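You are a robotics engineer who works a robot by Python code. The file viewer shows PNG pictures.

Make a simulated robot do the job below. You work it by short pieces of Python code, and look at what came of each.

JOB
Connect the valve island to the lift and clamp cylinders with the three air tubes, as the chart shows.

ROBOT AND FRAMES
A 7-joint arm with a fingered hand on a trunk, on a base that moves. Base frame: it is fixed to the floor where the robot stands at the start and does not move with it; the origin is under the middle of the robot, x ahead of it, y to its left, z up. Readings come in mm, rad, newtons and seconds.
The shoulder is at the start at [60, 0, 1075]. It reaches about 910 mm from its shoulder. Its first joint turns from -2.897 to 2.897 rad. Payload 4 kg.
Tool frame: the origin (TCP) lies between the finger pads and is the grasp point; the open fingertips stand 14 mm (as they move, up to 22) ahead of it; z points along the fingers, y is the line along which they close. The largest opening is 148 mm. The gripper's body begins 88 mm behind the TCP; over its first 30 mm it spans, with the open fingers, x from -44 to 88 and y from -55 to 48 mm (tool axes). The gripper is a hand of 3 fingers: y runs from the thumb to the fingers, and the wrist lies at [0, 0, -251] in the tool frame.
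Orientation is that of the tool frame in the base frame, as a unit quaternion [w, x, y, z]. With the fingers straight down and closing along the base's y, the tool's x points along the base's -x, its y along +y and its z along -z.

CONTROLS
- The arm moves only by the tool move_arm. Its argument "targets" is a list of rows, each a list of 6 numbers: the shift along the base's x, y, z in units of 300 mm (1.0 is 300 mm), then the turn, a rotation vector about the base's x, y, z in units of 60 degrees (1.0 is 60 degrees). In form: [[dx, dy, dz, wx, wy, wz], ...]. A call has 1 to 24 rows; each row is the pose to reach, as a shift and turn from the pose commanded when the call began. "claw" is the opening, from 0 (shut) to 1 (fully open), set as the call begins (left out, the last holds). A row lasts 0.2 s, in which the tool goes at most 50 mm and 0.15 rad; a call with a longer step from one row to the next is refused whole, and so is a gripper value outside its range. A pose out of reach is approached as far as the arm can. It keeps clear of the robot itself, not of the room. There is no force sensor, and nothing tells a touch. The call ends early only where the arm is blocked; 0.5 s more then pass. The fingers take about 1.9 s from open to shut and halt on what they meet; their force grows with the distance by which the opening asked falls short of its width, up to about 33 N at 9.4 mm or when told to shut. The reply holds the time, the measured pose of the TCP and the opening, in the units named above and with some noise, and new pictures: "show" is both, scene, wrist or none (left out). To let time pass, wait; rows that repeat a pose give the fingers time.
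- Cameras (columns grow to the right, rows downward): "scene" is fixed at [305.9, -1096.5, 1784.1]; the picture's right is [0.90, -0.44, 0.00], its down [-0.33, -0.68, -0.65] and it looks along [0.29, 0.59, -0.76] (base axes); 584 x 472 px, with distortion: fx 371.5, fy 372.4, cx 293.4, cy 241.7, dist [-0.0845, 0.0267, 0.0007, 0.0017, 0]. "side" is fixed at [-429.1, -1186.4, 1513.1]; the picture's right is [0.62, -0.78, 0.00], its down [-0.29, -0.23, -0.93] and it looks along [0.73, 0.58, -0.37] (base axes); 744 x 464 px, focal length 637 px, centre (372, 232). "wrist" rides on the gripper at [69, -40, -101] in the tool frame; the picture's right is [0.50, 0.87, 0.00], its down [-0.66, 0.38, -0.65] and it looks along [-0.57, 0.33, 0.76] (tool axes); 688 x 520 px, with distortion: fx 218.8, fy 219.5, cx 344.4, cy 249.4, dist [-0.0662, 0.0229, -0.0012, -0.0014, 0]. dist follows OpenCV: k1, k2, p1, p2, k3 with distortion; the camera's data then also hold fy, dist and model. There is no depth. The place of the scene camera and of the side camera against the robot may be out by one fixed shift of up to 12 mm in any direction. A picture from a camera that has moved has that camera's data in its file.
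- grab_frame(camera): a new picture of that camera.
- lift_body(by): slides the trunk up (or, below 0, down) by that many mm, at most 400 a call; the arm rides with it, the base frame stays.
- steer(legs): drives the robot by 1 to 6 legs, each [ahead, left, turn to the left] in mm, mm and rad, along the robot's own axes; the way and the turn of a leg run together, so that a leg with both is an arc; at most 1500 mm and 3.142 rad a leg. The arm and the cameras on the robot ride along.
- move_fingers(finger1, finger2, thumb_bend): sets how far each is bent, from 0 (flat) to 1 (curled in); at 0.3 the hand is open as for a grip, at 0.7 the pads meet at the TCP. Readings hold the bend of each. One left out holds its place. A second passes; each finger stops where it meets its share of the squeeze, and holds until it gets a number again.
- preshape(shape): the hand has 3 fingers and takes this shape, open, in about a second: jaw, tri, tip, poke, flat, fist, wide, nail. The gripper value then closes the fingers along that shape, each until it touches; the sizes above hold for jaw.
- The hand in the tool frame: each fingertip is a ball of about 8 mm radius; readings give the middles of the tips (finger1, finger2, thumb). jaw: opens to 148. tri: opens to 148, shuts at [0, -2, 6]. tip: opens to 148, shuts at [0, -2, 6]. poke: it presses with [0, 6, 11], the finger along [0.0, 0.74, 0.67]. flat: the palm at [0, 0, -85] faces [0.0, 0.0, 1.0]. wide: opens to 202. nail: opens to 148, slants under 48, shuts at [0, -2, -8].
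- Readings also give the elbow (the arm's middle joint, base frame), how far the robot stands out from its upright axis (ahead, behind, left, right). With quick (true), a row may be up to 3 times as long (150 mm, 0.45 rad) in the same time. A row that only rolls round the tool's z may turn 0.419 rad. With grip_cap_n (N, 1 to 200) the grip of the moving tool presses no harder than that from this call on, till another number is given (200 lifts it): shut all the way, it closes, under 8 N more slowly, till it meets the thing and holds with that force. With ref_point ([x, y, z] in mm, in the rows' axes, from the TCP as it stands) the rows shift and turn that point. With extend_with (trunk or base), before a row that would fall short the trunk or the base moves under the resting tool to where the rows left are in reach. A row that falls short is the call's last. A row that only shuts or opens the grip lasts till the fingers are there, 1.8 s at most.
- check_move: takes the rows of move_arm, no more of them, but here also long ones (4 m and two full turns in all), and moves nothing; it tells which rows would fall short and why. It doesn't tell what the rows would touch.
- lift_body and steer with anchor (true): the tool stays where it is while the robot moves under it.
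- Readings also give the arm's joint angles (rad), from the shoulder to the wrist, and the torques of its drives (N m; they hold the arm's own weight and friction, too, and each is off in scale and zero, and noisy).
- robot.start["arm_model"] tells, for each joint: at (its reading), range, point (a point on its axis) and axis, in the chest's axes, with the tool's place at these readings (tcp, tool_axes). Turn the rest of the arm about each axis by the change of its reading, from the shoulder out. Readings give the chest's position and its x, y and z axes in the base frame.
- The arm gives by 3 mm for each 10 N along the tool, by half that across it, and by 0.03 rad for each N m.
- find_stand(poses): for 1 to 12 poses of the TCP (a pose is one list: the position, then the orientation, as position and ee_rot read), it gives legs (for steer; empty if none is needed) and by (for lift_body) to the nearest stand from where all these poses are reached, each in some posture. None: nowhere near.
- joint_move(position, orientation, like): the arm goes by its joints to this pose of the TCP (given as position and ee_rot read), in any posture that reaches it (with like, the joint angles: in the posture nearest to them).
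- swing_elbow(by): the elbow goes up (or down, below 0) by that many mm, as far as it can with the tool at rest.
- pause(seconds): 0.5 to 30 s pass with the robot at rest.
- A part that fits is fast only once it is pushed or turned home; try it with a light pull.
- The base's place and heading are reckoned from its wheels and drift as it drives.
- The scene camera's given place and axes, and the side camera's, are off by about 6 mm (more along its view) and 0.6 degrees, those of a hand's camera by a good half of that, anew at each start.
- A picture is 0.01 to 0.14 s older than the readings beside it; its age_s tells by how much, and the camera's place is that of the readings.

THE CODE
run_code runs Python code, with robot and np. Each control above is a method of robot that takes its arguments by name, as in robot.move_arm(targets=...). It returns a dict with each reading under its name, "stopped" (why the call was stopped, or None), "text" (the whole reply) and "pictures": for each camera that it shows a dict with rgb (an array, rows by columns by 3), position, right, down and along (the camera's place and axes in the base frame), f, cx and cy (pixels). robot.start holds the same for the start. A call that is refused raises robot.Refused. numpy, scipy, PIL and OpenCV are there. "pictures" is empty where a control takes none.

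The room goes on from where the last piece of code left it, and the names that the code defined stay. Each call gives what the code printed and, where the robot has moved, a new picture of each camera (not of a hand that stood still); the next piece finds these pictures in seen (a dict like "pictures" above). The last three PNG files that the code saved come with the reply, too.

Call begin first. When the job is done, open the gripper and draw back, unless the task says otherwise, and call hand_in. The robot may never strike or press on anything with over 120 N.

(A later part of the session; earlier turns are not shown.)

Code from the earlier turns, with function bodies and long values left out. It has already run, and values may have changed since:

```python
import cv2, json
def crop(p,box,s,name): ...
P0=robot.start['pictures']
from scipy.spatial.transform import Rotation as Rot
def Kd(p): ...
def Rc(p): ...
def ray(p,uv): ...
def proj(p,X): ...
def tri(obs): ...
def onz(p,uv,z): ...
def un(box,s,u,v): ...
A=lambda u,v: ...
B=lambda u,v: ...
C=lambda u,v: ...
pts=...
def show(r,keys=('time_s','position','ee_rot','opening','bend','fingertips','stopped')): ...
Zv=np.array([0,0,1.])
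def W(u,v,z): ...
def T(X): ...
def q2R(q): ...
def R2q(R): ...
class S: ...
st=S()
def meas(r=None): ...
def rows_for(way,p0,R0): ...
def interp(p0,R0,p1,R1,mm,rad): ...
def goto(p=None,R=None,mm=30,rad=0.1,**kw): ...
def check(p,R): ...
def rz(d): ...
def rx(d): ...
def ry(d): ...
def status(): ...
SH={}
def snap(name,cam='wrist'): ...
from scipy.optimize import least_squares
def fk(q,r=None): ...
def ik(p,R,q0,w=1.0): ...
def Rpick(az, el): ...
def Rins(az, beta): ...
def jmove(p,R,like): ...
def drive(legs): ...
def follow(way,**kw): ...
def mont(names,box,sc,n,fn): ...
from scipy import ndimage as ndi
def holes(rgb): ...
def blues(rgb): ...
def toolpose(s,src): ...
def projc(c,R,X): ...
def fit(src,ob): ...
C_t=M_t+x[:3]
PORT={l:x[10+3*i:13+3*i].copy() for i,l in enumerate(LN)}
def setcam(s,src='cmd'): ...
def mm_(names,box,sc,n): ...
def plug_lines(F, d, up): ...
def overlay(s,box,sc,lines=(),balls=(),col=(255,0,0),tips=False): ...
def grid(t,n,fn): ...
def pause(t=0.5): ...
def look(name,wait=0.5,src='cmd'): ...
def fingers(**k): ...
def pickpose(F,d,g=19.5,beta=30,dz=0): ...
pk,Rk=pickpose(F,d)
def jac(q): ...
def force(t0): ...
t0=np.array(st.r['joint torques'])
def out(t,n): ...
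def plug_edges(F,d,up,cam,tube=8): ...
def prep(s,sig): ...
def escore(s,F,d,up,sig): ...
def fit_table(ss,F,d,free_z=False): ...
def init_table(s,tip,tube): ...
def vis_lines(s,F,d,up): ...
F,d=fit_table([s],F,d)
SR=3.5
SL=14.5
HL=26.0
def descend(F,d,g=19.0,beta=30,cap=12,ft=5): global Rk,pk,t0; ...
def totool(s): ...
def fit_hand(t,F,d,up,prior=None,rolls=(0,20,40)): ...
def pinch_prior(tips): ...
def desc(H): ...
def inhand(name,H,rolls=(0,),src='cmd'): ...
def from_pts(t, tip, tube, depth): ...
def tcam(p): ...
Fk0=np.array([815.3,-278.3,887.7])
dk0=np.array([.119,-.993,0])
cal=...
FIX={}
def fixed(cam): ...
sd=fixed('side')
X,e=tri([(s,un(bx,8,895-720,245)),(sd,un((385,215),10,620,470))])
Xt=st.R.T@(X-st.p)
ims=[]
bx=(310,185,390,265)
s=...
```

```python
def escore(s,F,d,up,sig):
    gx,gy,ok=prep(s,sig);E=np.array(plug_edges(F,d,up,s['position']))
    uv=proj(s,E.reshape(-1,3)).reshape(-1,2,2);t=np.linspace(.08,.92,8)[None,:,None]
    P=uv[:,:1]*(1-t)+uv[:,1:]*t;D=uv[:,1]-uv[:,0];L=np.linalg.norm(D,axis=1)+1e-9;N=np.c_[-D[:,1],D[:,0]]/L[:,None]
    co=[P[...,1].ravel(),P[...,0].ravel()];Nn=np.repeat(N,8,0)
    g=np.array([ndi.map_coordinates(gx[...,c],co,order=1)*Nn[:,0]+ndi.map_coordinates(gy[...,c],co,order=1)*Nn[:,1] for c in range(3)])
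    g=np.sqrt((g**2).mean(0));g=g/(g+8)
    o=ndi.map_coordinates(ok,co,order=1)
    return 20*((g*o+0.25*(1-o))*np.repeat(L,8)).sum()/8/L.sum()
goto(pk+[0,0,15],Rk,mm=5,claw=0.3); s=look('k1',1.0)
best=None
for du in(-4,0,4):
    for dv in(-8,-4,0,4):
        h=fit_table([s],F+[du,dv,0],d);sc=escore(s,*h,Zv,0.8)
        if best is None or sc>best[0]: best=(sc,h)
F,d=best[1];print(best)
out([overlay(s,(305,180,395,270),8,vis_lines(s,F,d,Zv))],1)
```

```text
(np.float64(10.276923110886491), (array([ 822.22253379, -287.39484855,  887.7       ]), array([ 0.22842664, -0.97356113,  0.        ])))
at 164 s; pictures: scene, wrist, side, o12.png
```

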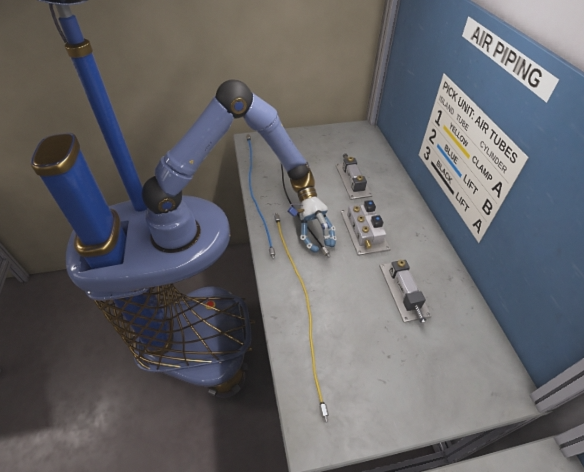

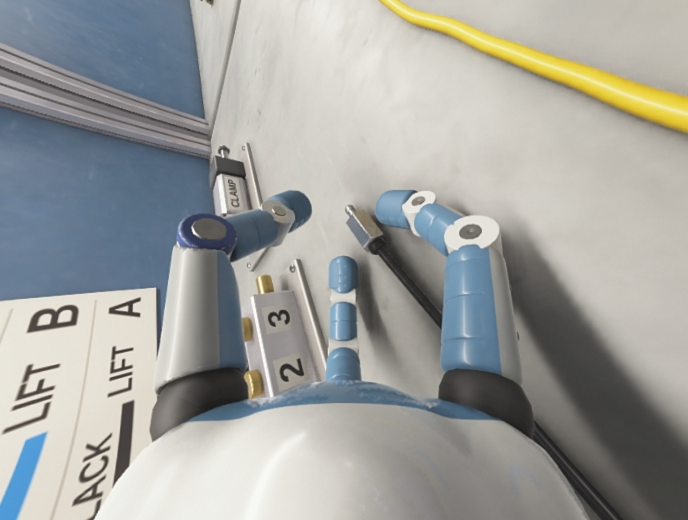

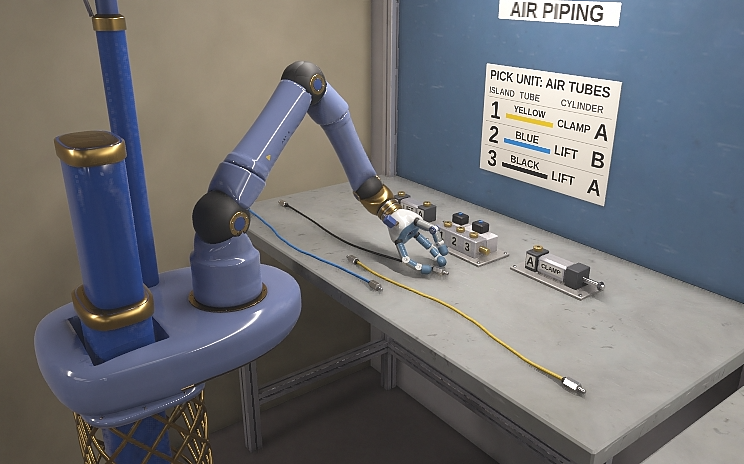

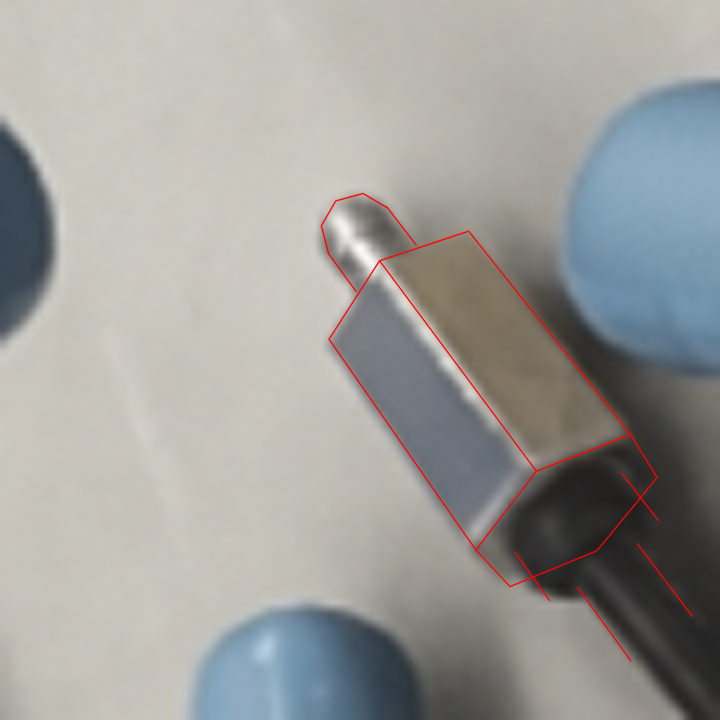

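```python
bx=(310,185,390,265)
descend(F,d,g=21.5,cap=18,ft=4)
fingers(finger1=0.70,finger2=0.70); ims=[overlay(look('m0'),bx,6,tips=True)]; print(force(t0).round(1))
goto(pk+[0,0,15],Rk,mm=5); s=look('m1'); ims.append(overlay(s,bx,6,tips=True)); print(st.r['fingertips'])
t=totool(s);H=fit_hand(t,np.array([0,0,25.]),np.array([0,-.5,.866]),np.array([0,-1.,0]),prior=pinch_prior(t['tips']),rolls=(-20,0,20));print(desc(H))
ims.append(overlay(t,bx,6,vis_lines(t,*H)))
for b in(0.67,0.69,0.705):
    fingers(thumb_bend=b); s=look('m2'); ims.append(overlay(totool(s),bx,6,vis_lines(t,*H),tips=True))
out(ims,3)
```

```text
3 [ 0.1 -0.1 -0.3]; 2 [0.1 0.1 1.1]; 1 [ 0.1 -0.6  2.4]; 0.3 [-0.6 -0.1  4.6]; 
tips [[16.7, 8.4, 9.6], [-15.7, 8.2, 8.4], [0.0, -24.3, 5.7]] [0.64, 0.64, 0.61]
[-0.   0.7  0.7]
[[15.0, 8.3, 9.3], [-14.6, 7.1, 10.8], [0.0, -24.3, 5.7]]
F [ 0.5 -2.7 27.9] d [ 0.022 -0.53   0.848] beta 32.0 side 1.3 tip [  0.9 -10.4  40.1]
tips [[15.0, 8.3, 9.3], [-14.6, 7.1, 10.8], [-0.1, -14.0, 6.5]] [0.63, 0.64, 0.66]
tips [[15.0, 8.3, 9.3], [-14.6, 7.1, 10.8], [-0.2, -10.2, 5.8]] [0.63, 0.64, 0.69]
tips [[15.0, 8.3, 9.3], [-14.6, 7.1, 10.8], [-0.2, -7.6, 6.0]] [0.63, 0.64, 0.7]
at 179 s; pictures: scene, wrist, side, o13.png
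```

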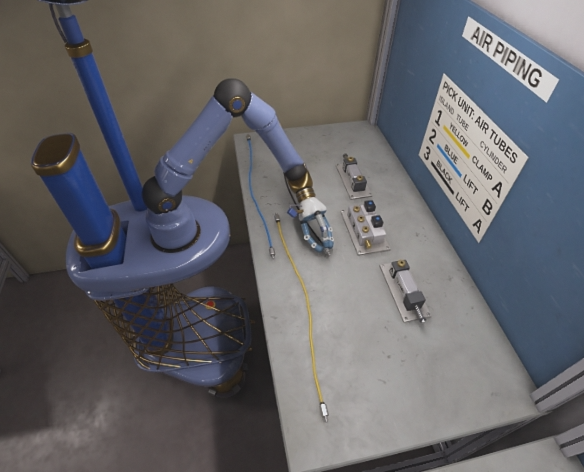

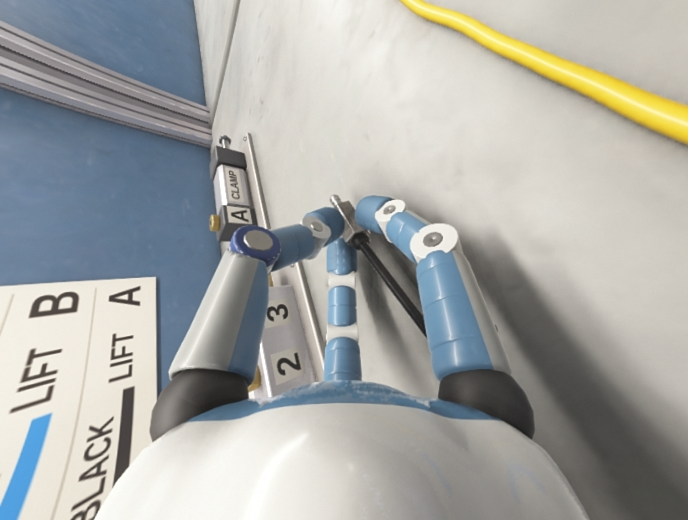

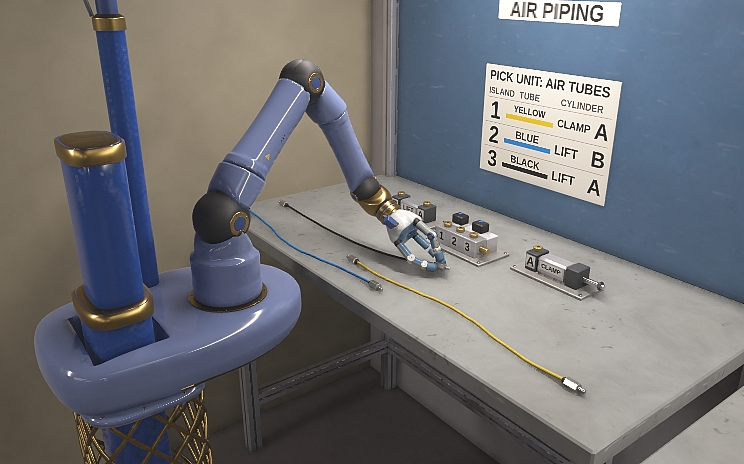

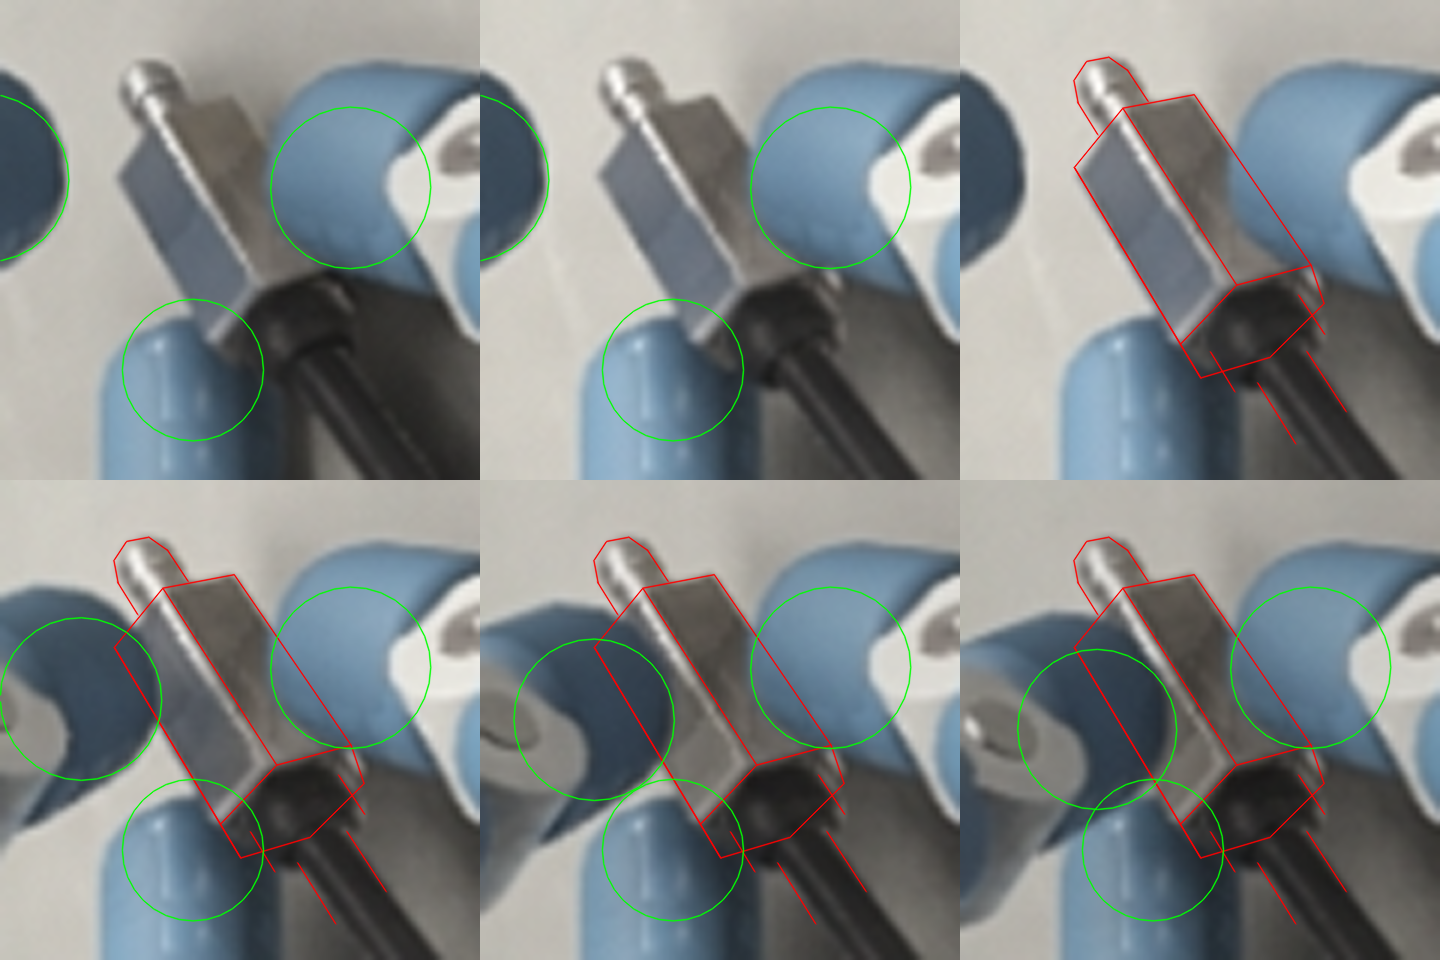

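```python
def Rhold(az,pitch,roll,beta=30):
    # plug points along azimuth az, pitched down; hand rolled about the plug (positive: right-handed about the stem)
    return rz(az)@ry(pitch)@rx(roll)@Rpick(0,beta)
PC=np.array([0,7.7,10.])
def carry(P,R,mm=12,rad=0.07,**kw):
    # moves the pinch point along a straight line
    P0_=st.p+st.R@PC
    way=[(p-R_@PC,R_) for p,R_ in interp(P0_,st.R,np.array(P,float),R,mm,rad)]
    return follow(way,**kw)
def clear(P,R):
    p=np.array(P)-R@PC
    return {k:round((p+R@np.array(v))[2]-r-880) for k,v,r in(('cam',(69,-40,-101),25),('palm',(0,0,-100),52),('wrist',(0,0,-251),50),('k1',(39,22,-35),10),('k2',(-39,22,-35),10))}
az0=np.degrees(np.arctan2(d[1],d[0]));print(az0)
print(Rhold(-90,90,90).round(2),Rins(180,30).round(2))
path=[((820,-262,960),Rhold(az0,0,45)),((825,-255,1010),Rhold(az0,25,85)),((850,-250,1020),Rhold(az0,60,90)),((880,-250,1020),Rhold(az0,90,90))]
q=np.array(st.r['joint angles'])
for P,R in path:
    q,e=ik(np.array(P)-R@PC,R,q);print(clear(P,R),q.round(2),round(e,1))
```

```text
-76.79554101622165
[[-0.    0.87  0.5 ]
 [ 1.    0.    0.  ]
 [ 0.    0.5  -0.87]] [[ 0.    0.87  0.5 ]
 [ 1.   -0.   -0.  ]
 [ 0.    0.5  -0.87]]
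{'cam': 75, 'palm': 72, 'wrist': 127, 'k1': 50, 'k2': 105} [-0.32  0.51 -0.13  2.34 -1.85  1.05  0.58] 0.0
{'cam': 81, 'palm': 122, 'wrist': 185, 'k1': 105, 'k2': 176} [-0.25  0.27 -0.13  2.45 -2.04  0.89  1.33] 0.0
{'cam': 143, 'palm': 167, 'wrist': 282, 'k1': 150, 'k2': 189} [ 0.    0.12 -0.12  2.21 -1.08  0.25  0.49] 0.0
{'cam': 187, 'palm': 179, 'wrist': 312, 'k1': 176, 'k2': 176} [ 0.32  0.28 -0.06  1.89  0.55  0.6  -1.  ] 0.0
at 179 s; pictures: none, as the robot has not moved
```

```python
def watch(name):
    global H
    s=look(name);t=totool(s)
    Hn=fit_hand(t,*H,prior=hand_prior(t['tips']),rolls=(0,));H=Hn
    print(name,desc(H),st.r['fingertips'],'world d',(st.R@H[1]).round(2));return overlay(t,bx,8,vis_lines(t,*H))
def hand_prior(tips):
    m=(tips[0]+tips[1])/2
    def pr(F,d,up):
        ds=[np.linalg.norm(np.cross(tp-F,d)) for tp in tips[:2]]
        return 0.1*(ds[0]-ds[1])**2+0.02*np.linalg.norm(np.cross(m-F,d))**2
    return pr
fingers(thumb_bend=0.715)
ims=[watch('n0')]
carry((818,-264,925),Rhold(az0,0,10))
for i in(0,1):
    carry(*path[i]); ims.append(watch('n%d'%(i+1)))
out(ims,2);status()
```

```text
tips [[15.0, 8.3, 9.3], [-14.6, 7.1, 10.8], [0.2, -7.4, 5.5]] [0.63, 0.64, 0.7]
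n0 F [ 0.9 -2.7 27.8] d [ 0.034 -0.533  0.846] beta 32.2 side 1.9 tip [  1.4 -10.4  40.1] [[15.0, 8.3, 9.3], [-14.6, 7.1, 10.8], [0.2, -7.4, 5.5]] world d [ 0.2  -0.98  0.04]
n1 F [ 4.4 -0.4 21.5] d [ 0.261 -0.537  0.802] beta 33.8 side 15.1 tip [ 8.1 -8.2 33.2] [[10.9, 7.5, 8.3], [-11.2, 7.4, 7.8], [0.4, -5.5, 5.2]] world d [-0.   -0.99 -0.14]
n2 F [ 2.7 -1.  20.9] d [ 0.178 -0.626  0.759] beta 39.5 side 10.3 tip [  5.3 -10.1  31.9] [[10.9, 7.5, 8.3], [-11.2, 7.4, 7.8], [0.4, -5.5, 5.2]] world d [ 0.01 -0.83 -0.56]
t 187.2 p [ 813.  -252.7 1013.9] err [0.2 1.1 0.9] rot err deg [-0.28  0.21 -0.09] 
 q [-0.278, 0.265, -0.152, 2.45, -2.023, 0.887, 1.319] elbow [ 478. -102. 1392.] 
 open 2.9 [0.66, 0.66, 0.7] [[10.9, 7.5, 8.3], [-11.2, 7.4, 7.8], [0.4, -5.5, 5.2]]
at 187 s; pictures: scene, wrist, side, o14.png
```

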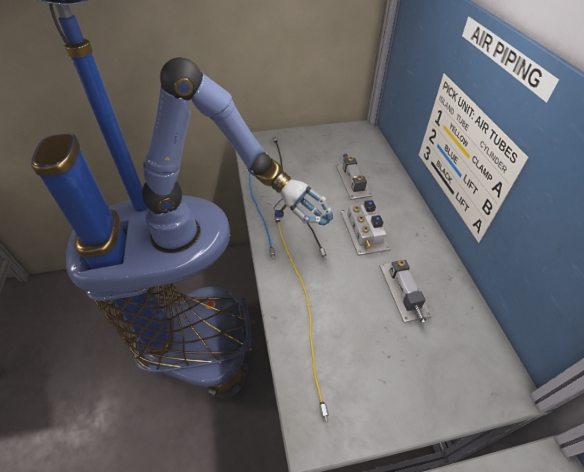

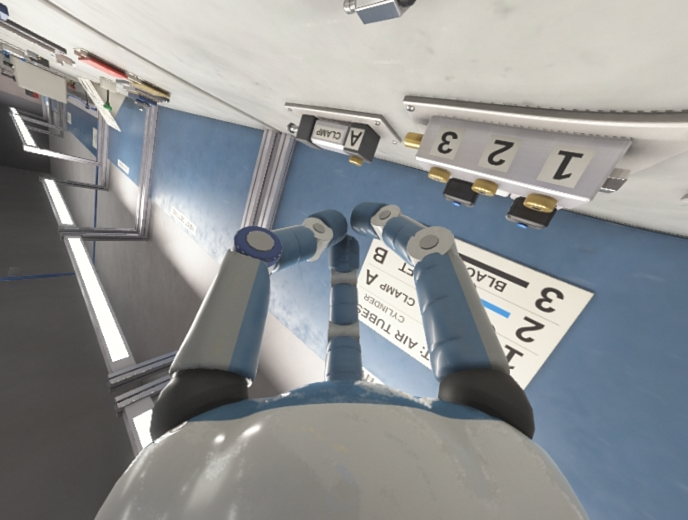

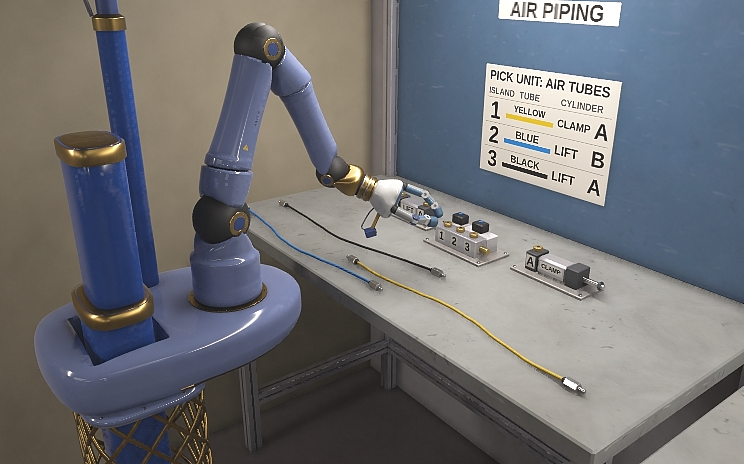

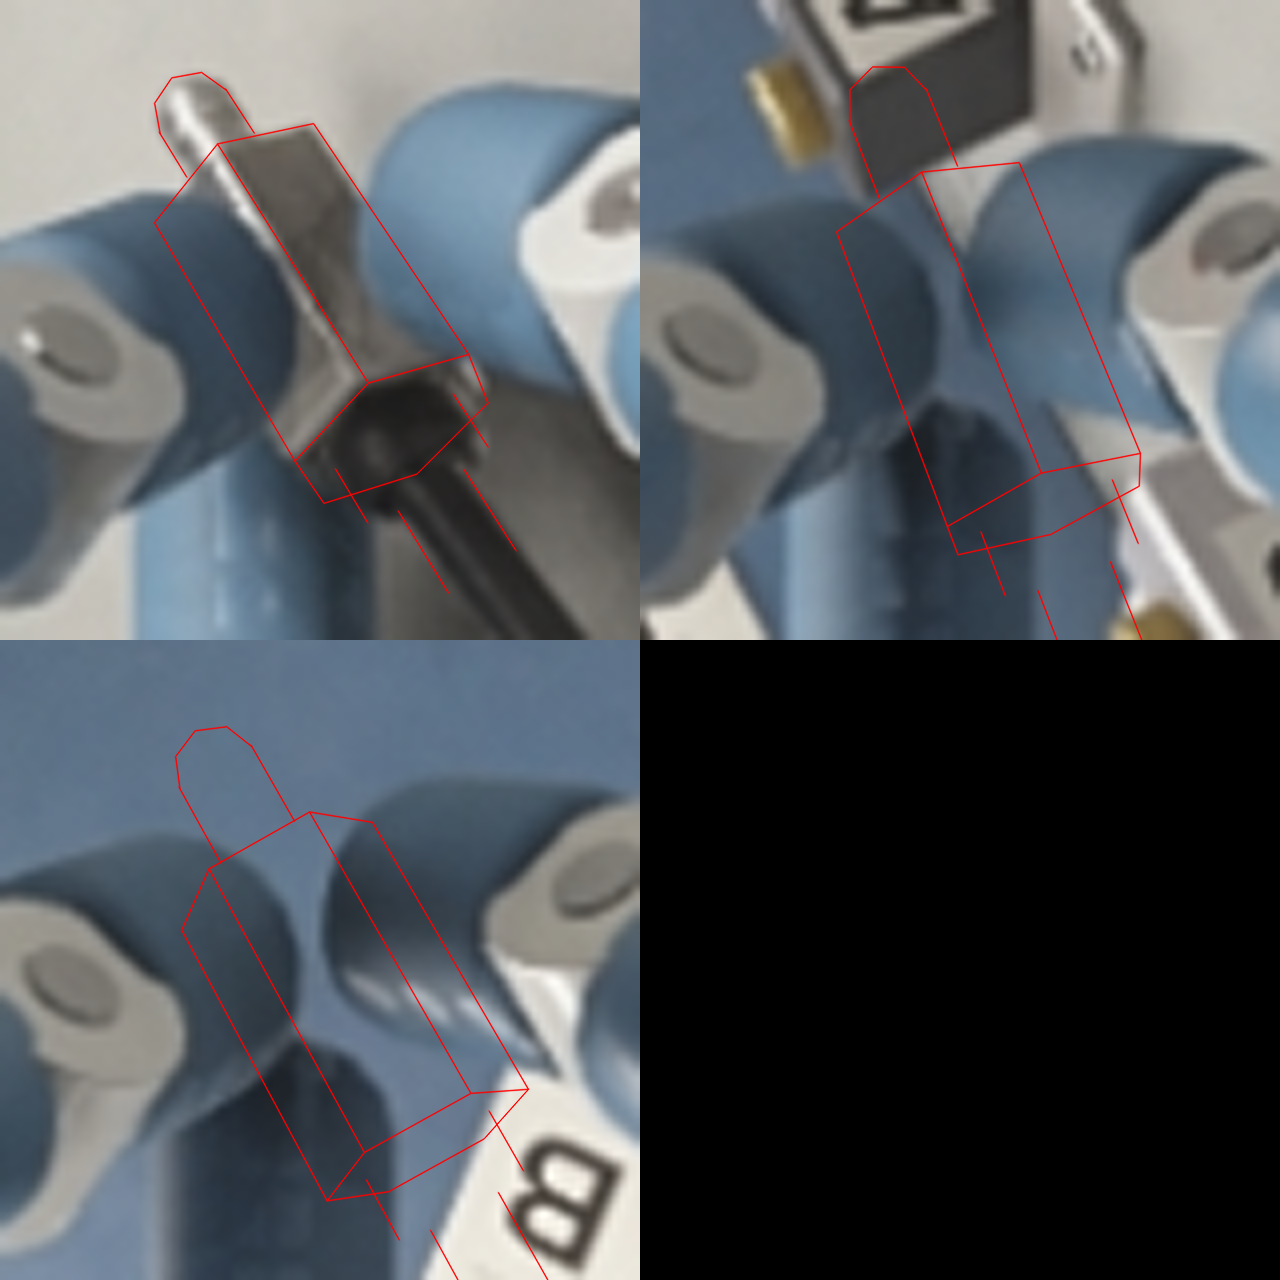

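```python
goto((800,-262,1000),Rins(200,0),mm=30,rad=0.12,claw=0.5)
ims=[]
for shp in('nail','tip','tri'):
    st.r=robot.preshape(shape=shp)
    for c in(0.3,0.15,0.05):
        goto(claw=c);s=look('tmp',1.0);print(shp,c,st.r['opening'],st.r['fingertips'],st.r['bend']); ims.append(overlay(s,(190,165,500,330),2,tips=True))
out(ims,3)
st.r=robot.preshape(shape='jaw')
for b in(0.0,0.15,0.7,0.75,0.8,0.85,0.9,1.0):
    fingers(finger2=b)
goto(claw=0.5)
```

```text
nail 0.3 43.0 [[25.7, 15.1, -9.5], [-25.8, 15.1, -8.0], [0.3, -30.0, -8.0]] [0.62, 0.62, 0.51]
nail 0.15 20.5 [[16.7, 9.5, -8.7], [-15.6, 8.5, -8.2], [0.2, -18.1, -7.2]] [0.7, 0.7, 0.57]
nail 0.05 6.7 [[10.0, 5.4, -8.3], [-10.3, 4.6, -7.7], [0.3, -10.5, -7.7]] [0.73, 0.73, 0.62]
tip 0.3 45.2 [[26.2, 15.1, 6.0], [-26.8, 14.7, 6.0], [-0.2, -29.9, 6.1]] [0.58, 0.58, 0.58]
tip 0.15 21.8 [[15.8, 10.4, 5.9], [-16.1, 10.2, 6.1], [-0.2, -19.6, 6.2]] [0.64, 0.64, 0.64]
tip 0.05 7.2 [[10.3, 6.2, 5.9], [-9.6, 6.8, 5.9], [0.4, -11.7, 6.2]] [0.68, 0.68, 0.68]
tri 0.3 43.2 [[25.9, 15.3, 5.4], [-25.8, 15.0, 6.2], [-0.4, -30.6, 5.8]] [0.58, 0.58, 0.58]
tri 0.15 22.2 [[16.0, 9.5, 5.0], [-16.3, 9.2, 6.1], [0.3, -18.3, 5.5]] [0.64, 0.64, 0.64]
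tri 0.05 7.6 [[9.4, 5.6, 5.7], [-9.8, 6.6, 5.6], [-0.1, -12.2, 5.9]] [0.68, 0.68, 0.68]
tips [[71.1, 41.2, 6.6], [-96.2, 55.0, -13.9], [0.3, -83.3, 5.3]] [0.3, 0.02, 0.15]
tips [[71.1, 41.2, 6.6], [-85.3, 49.3, -3.0], [0.1, -82.2, 6.3]] [0.3, 0.15, 0.16]
tips [[71.1, 41.2, 6.6], [-49.1, 27.7, 11.2], [0.1, -82.2, 6.3]] [0.3, 0.43, 0.3]
tips [[71.1, 41.2, 6.6], [-9.8, 6.5, 3.7], [0.7, -82.6, 6.3]] [0.3, 0.69, 0.32]
tips [[71.1, 41.2, 6.6], [6.8, -3.4, -8.1], [0.7, -82.6, 6.3]] [0.3, 0.8, 0.32]
tips [[71.1, 41.2, 6.6], [11.5, -7.6, -16.0], [0.7, -82.6, 6.3]] [0.3, 0.85, 0.32]
tips [[71.1, 41.2, 6.6], [15.7, -8.8, -26.2], [0.7, -82.6, 6.3]] [0.3, 0.9, 0.32]
tips [[71.1, 41.2, 6.6], [17.9, -11.1, -43.8], [0.5, -82.7, 6.3]] [0.3, 0.99, 0.31]
at 229 s; pictures: scene, wrist, side, o15.png
```

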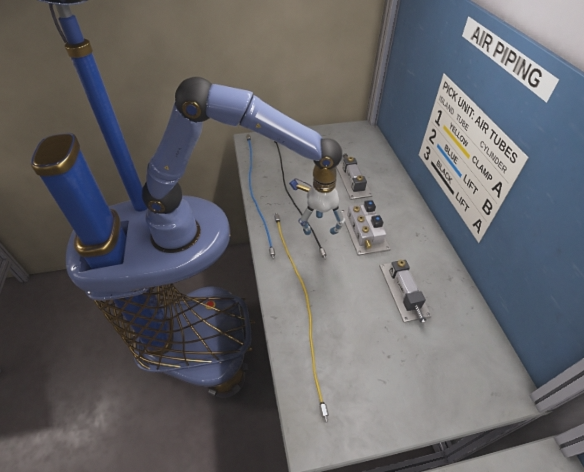

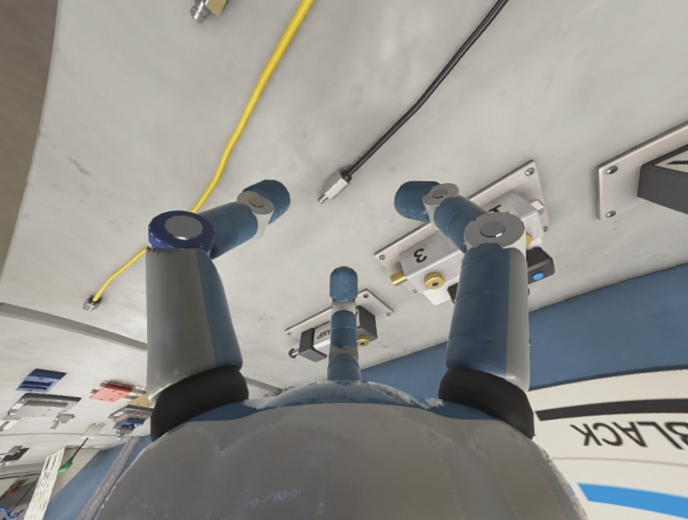

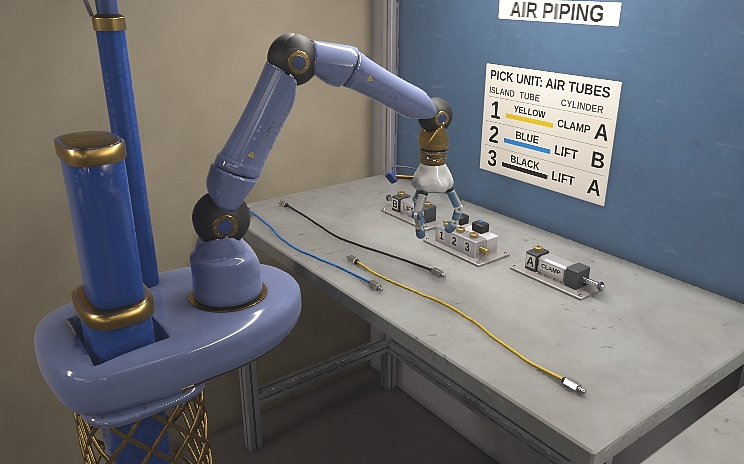

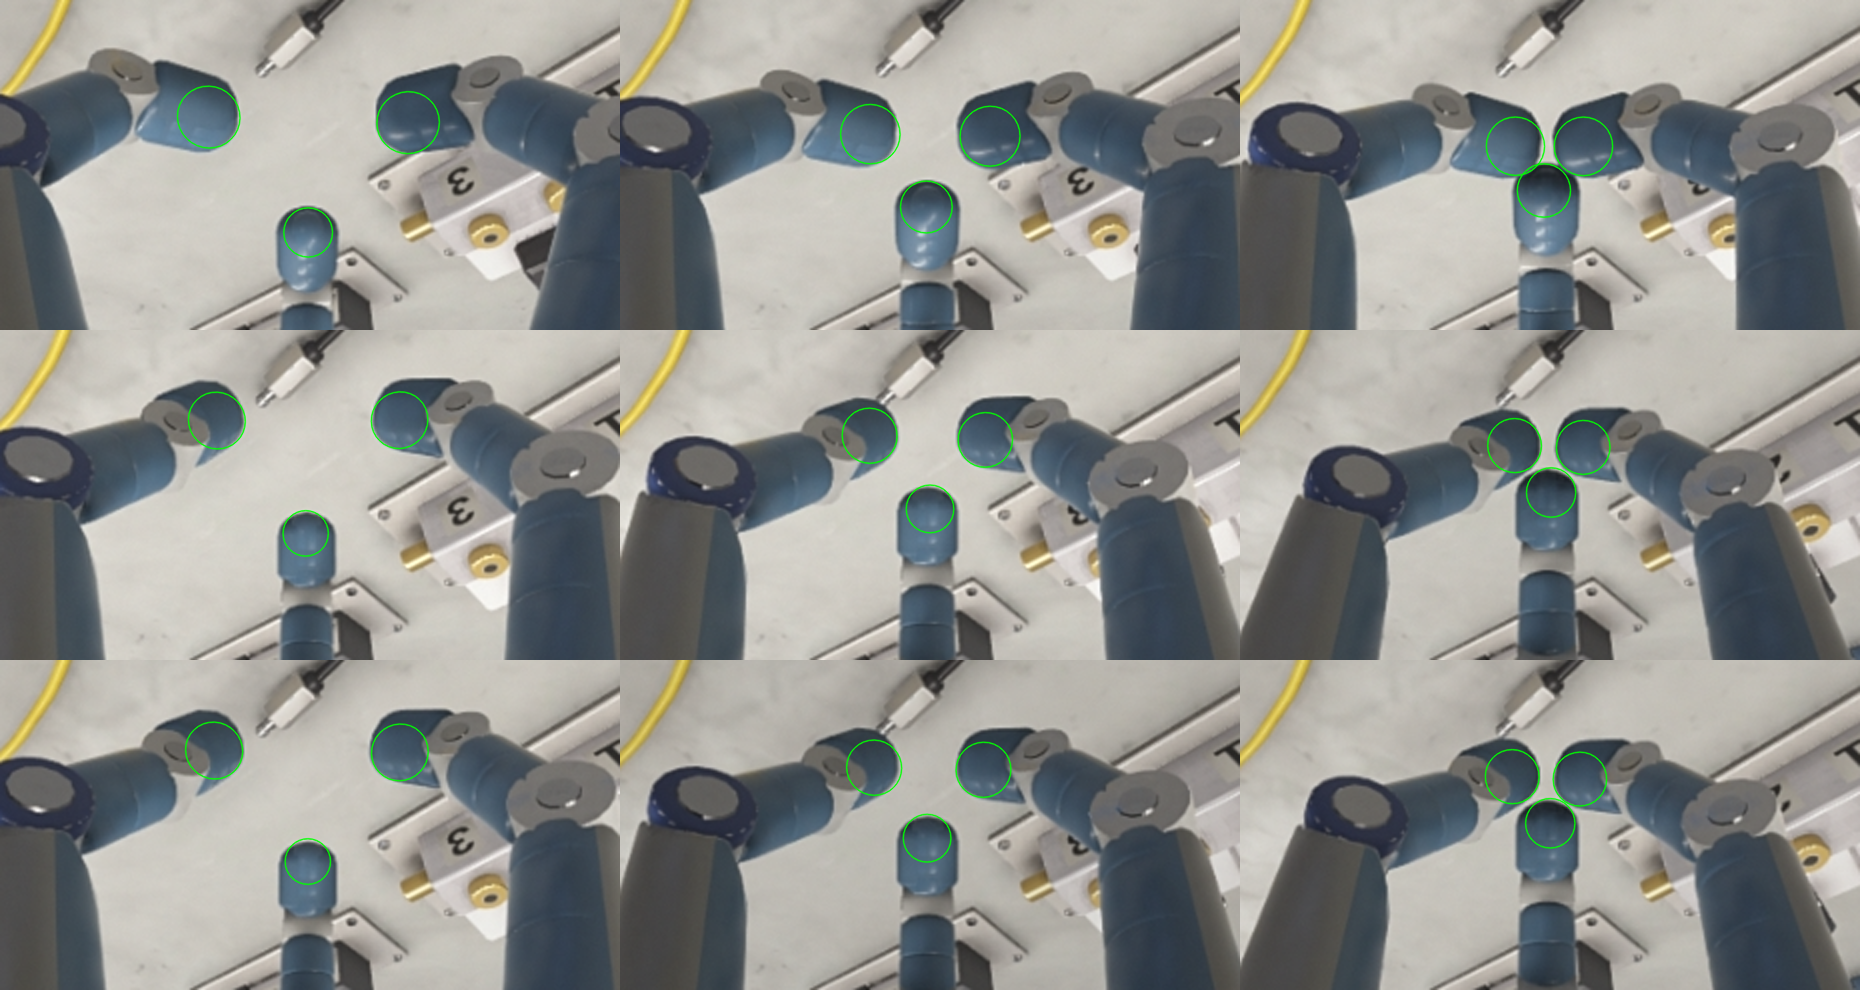

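```python
def ortho(s,u0,u1,v0,v1,z,sc=4,step=10,lab=20):
    # top view: up is +u, left is +v
    uu,vv=np.meshgrid(np.arange(u1,u0,-1/sc),np.arange(v1,v0,-1/sc),indexing='ij')
    X=np.c_[uu.ravel(),vv.ravel(),np.full(uu.size,z)]
    Y=(X-s['position'])@Rc(s).T;K,D=Kd(s);zz=np.maximum(Y[:,2],1);x=Y[:,0]/zz;y=Y[:,1]/zz;r2=x*x+y*y
    k=1+D[0]*r2+D[1]*r2*r2
    px=K[0,0]*(x*k+2*D[2]*x*y+D[3]*(r2+2*x*x))+K[0,2];py=K[1,1]*(y*k+D[2]*(r2+2*y*y)+2*D[3]*x*y)+K[1,2]
    im=cv2.remap(s['rgb'],px.reshape(uu.shape).astype(np.float32),py.reshape(uu.shape).astype(np.float32),cv2.INTER_CUBIC).copy()
    for u in range(int(np.ceil(u0/step))*step,int(u1),step):
        y=int((u1-u)*sc);cv2.line(im,(0,y),(8,y),(255,0,0),1)
        if u%lab==0: cv2.putText(im,str(u),(10,y+4),0,.4,(255,0,0),1)
    for v in range(int(np.ceil(v0/step))*step,int(v1),step):
        x=int((v1-v)*sc);cv2.line(im,(x,0),(x,8),(255,0,0),1)
        if v%lab==0: cv2.putText(im,str(v),(x-15,20),0,.4,(255,0,0),1)
    return im
out([ortho(SH[k],890,1060,-320,-90,885) for k in('d1','d0','c7','d2')],2)
out([overlay(SH['n2'],(395,80,688,240),6)],1)
```

```text
at 229 s; pictures: o16.png, o17.png
```

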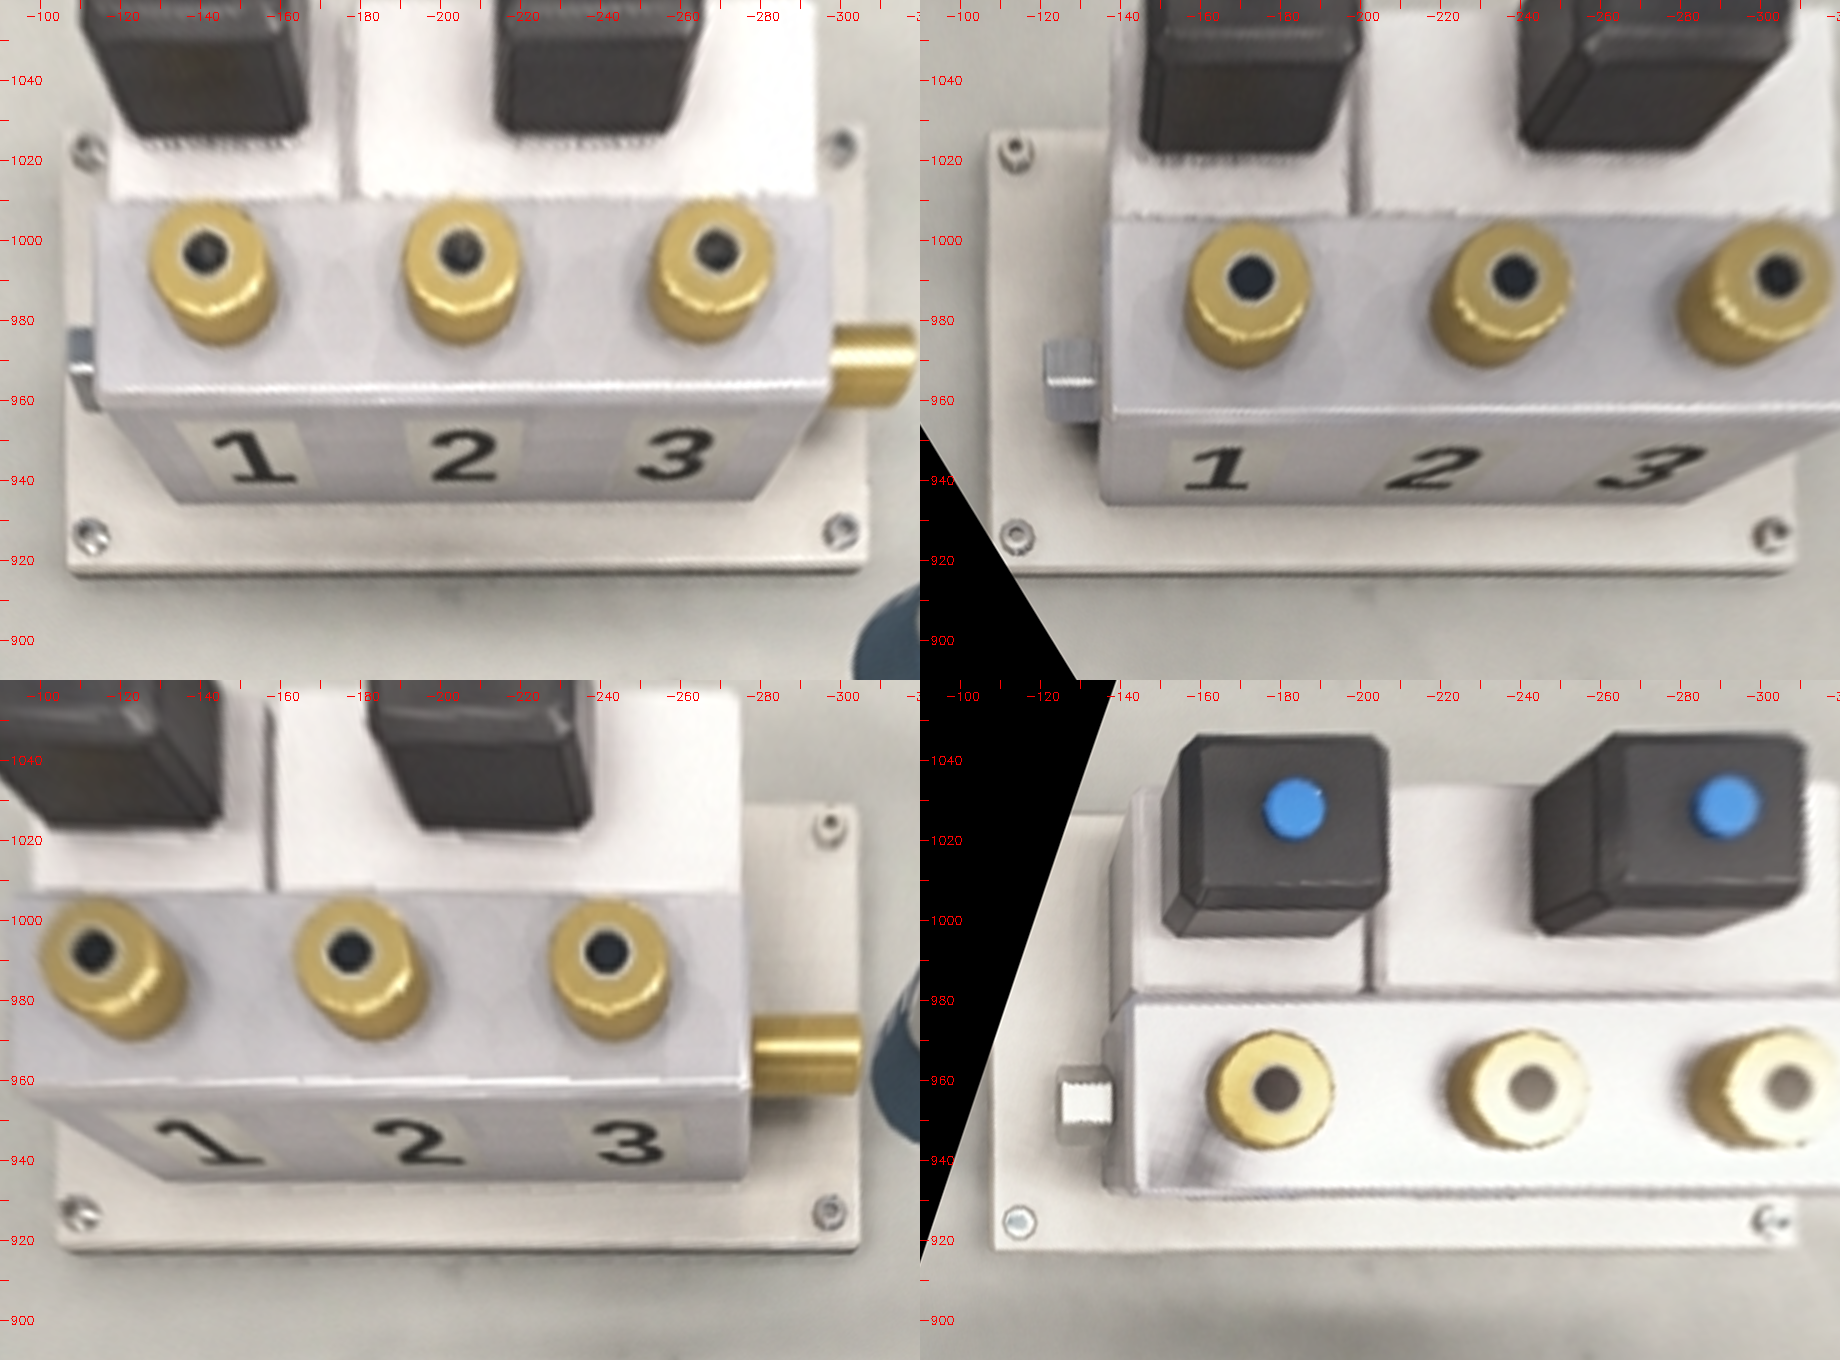

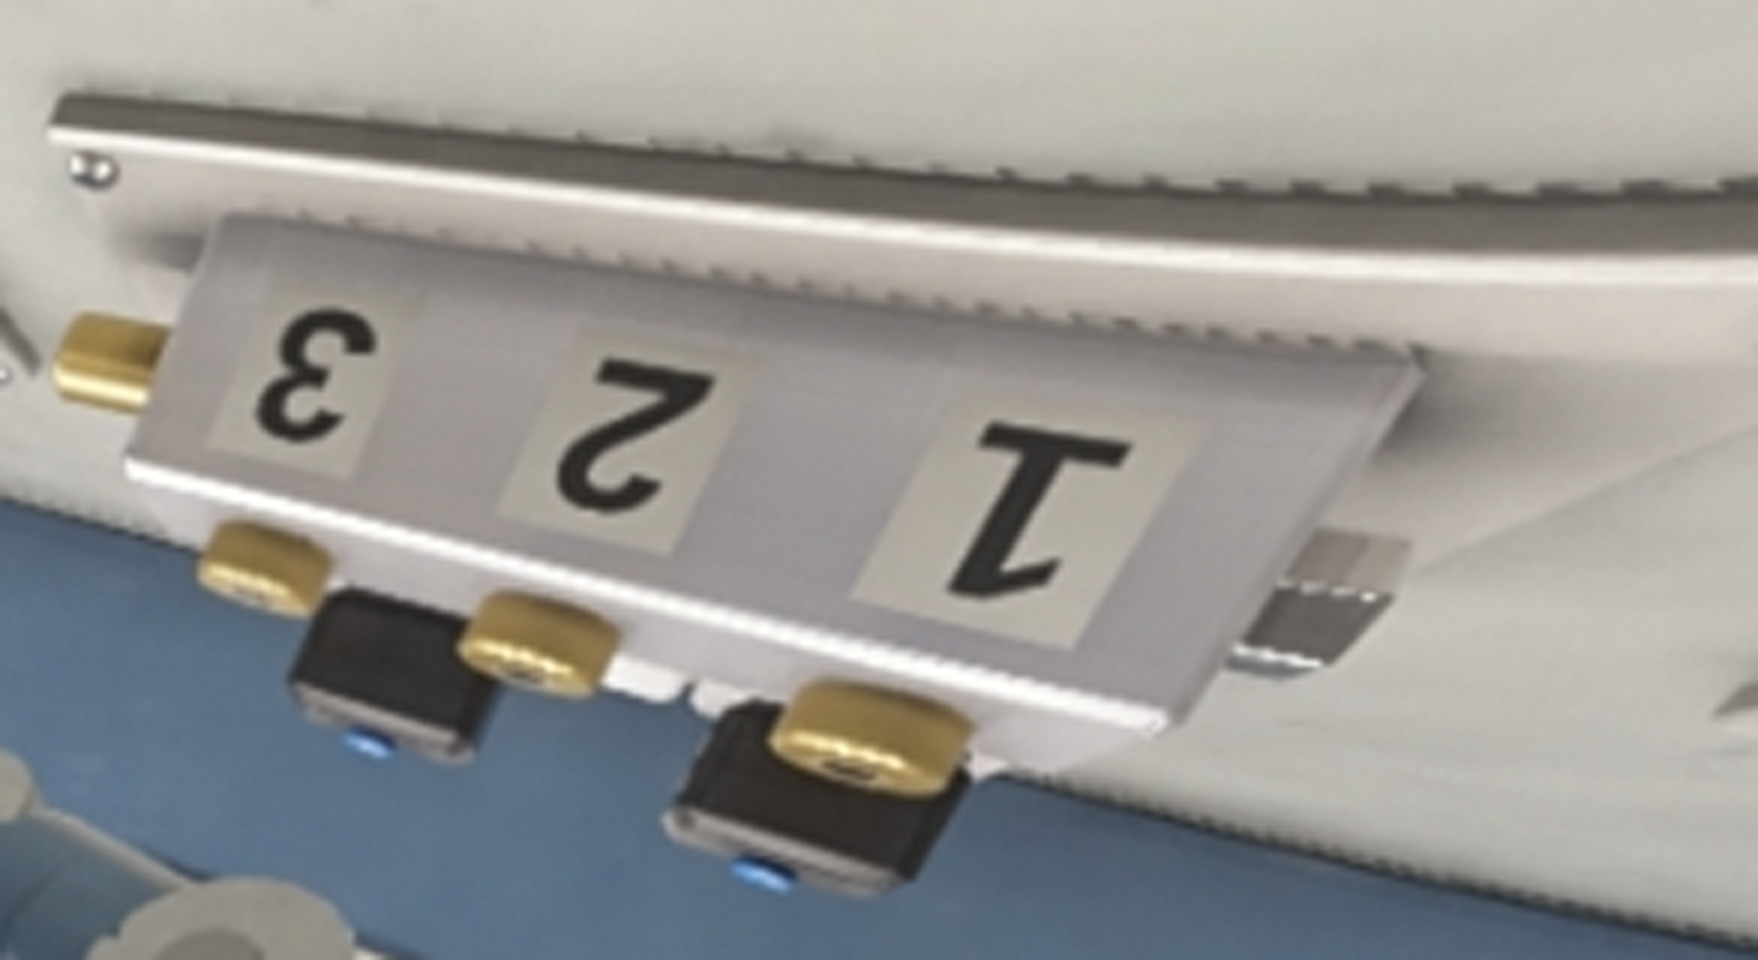

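```python
def search_table(ss,F,d,rng=6,step=4,angs=(0,)):
    c=[]
    for du in np.arange(-rng,rng+.1,step/2):
        for dv in np.arange(-rng,rng+.1,step/2):
            for a in angs:
                dd=rz(a)@d;FF=F+[du,dv,0];c.append((sum(escore(s,FF,dd,Zv,1.6) for s in ss),FF,dd))
    c.sort(key=lambda a:-a[0]);best=None
    for _,FF,dd in c[:4]:
        h=fit_table(ss,FF,dd);sc=sum(escore(s,*h,Zv,0.8) for s in ss)/len(ss)
        if best is None or sc>best[0]: best=(sc,h)
    print('score',round(best[0],1),best[1][0].round(1),'az',np.degrees(np.arctan2(best[1][1][1],best[1][1][0])).round(1));return best[1]
def around(s,F,d,up=Zv,half=42,sc=8,**k):
    uv=proj(s,F-d*8)[0].round().astype(int);uv=np.clip(uv,half,[s['rgb'].shape[1]-half,s['rgb'].shape[0]-half]);return overlay(s,(uv[0]-half,uv[1]-half,uv[0]+half,uv[1]+half),sc,vis_lines(s,F,d,up),**k)
goto((815,-262,940),Rpick(-78,60),rad=0.12);s0=look('q0')
pk,Rk=pickpose(F,d)
goto(pk+[0,0,25],Rk,claw=0.35,mm=15);s=look('q1')
F,d=search_table([s0,s],F,d,rng=10,angs=(-10,0,10))
out([around(s0,F,d),around(s,F,d)],2)
```

```text
score 9.8 [ 811.  -291.8  887.7] az -85.8
at 235 s; pictures: scene, wrist, side, o18.png
```

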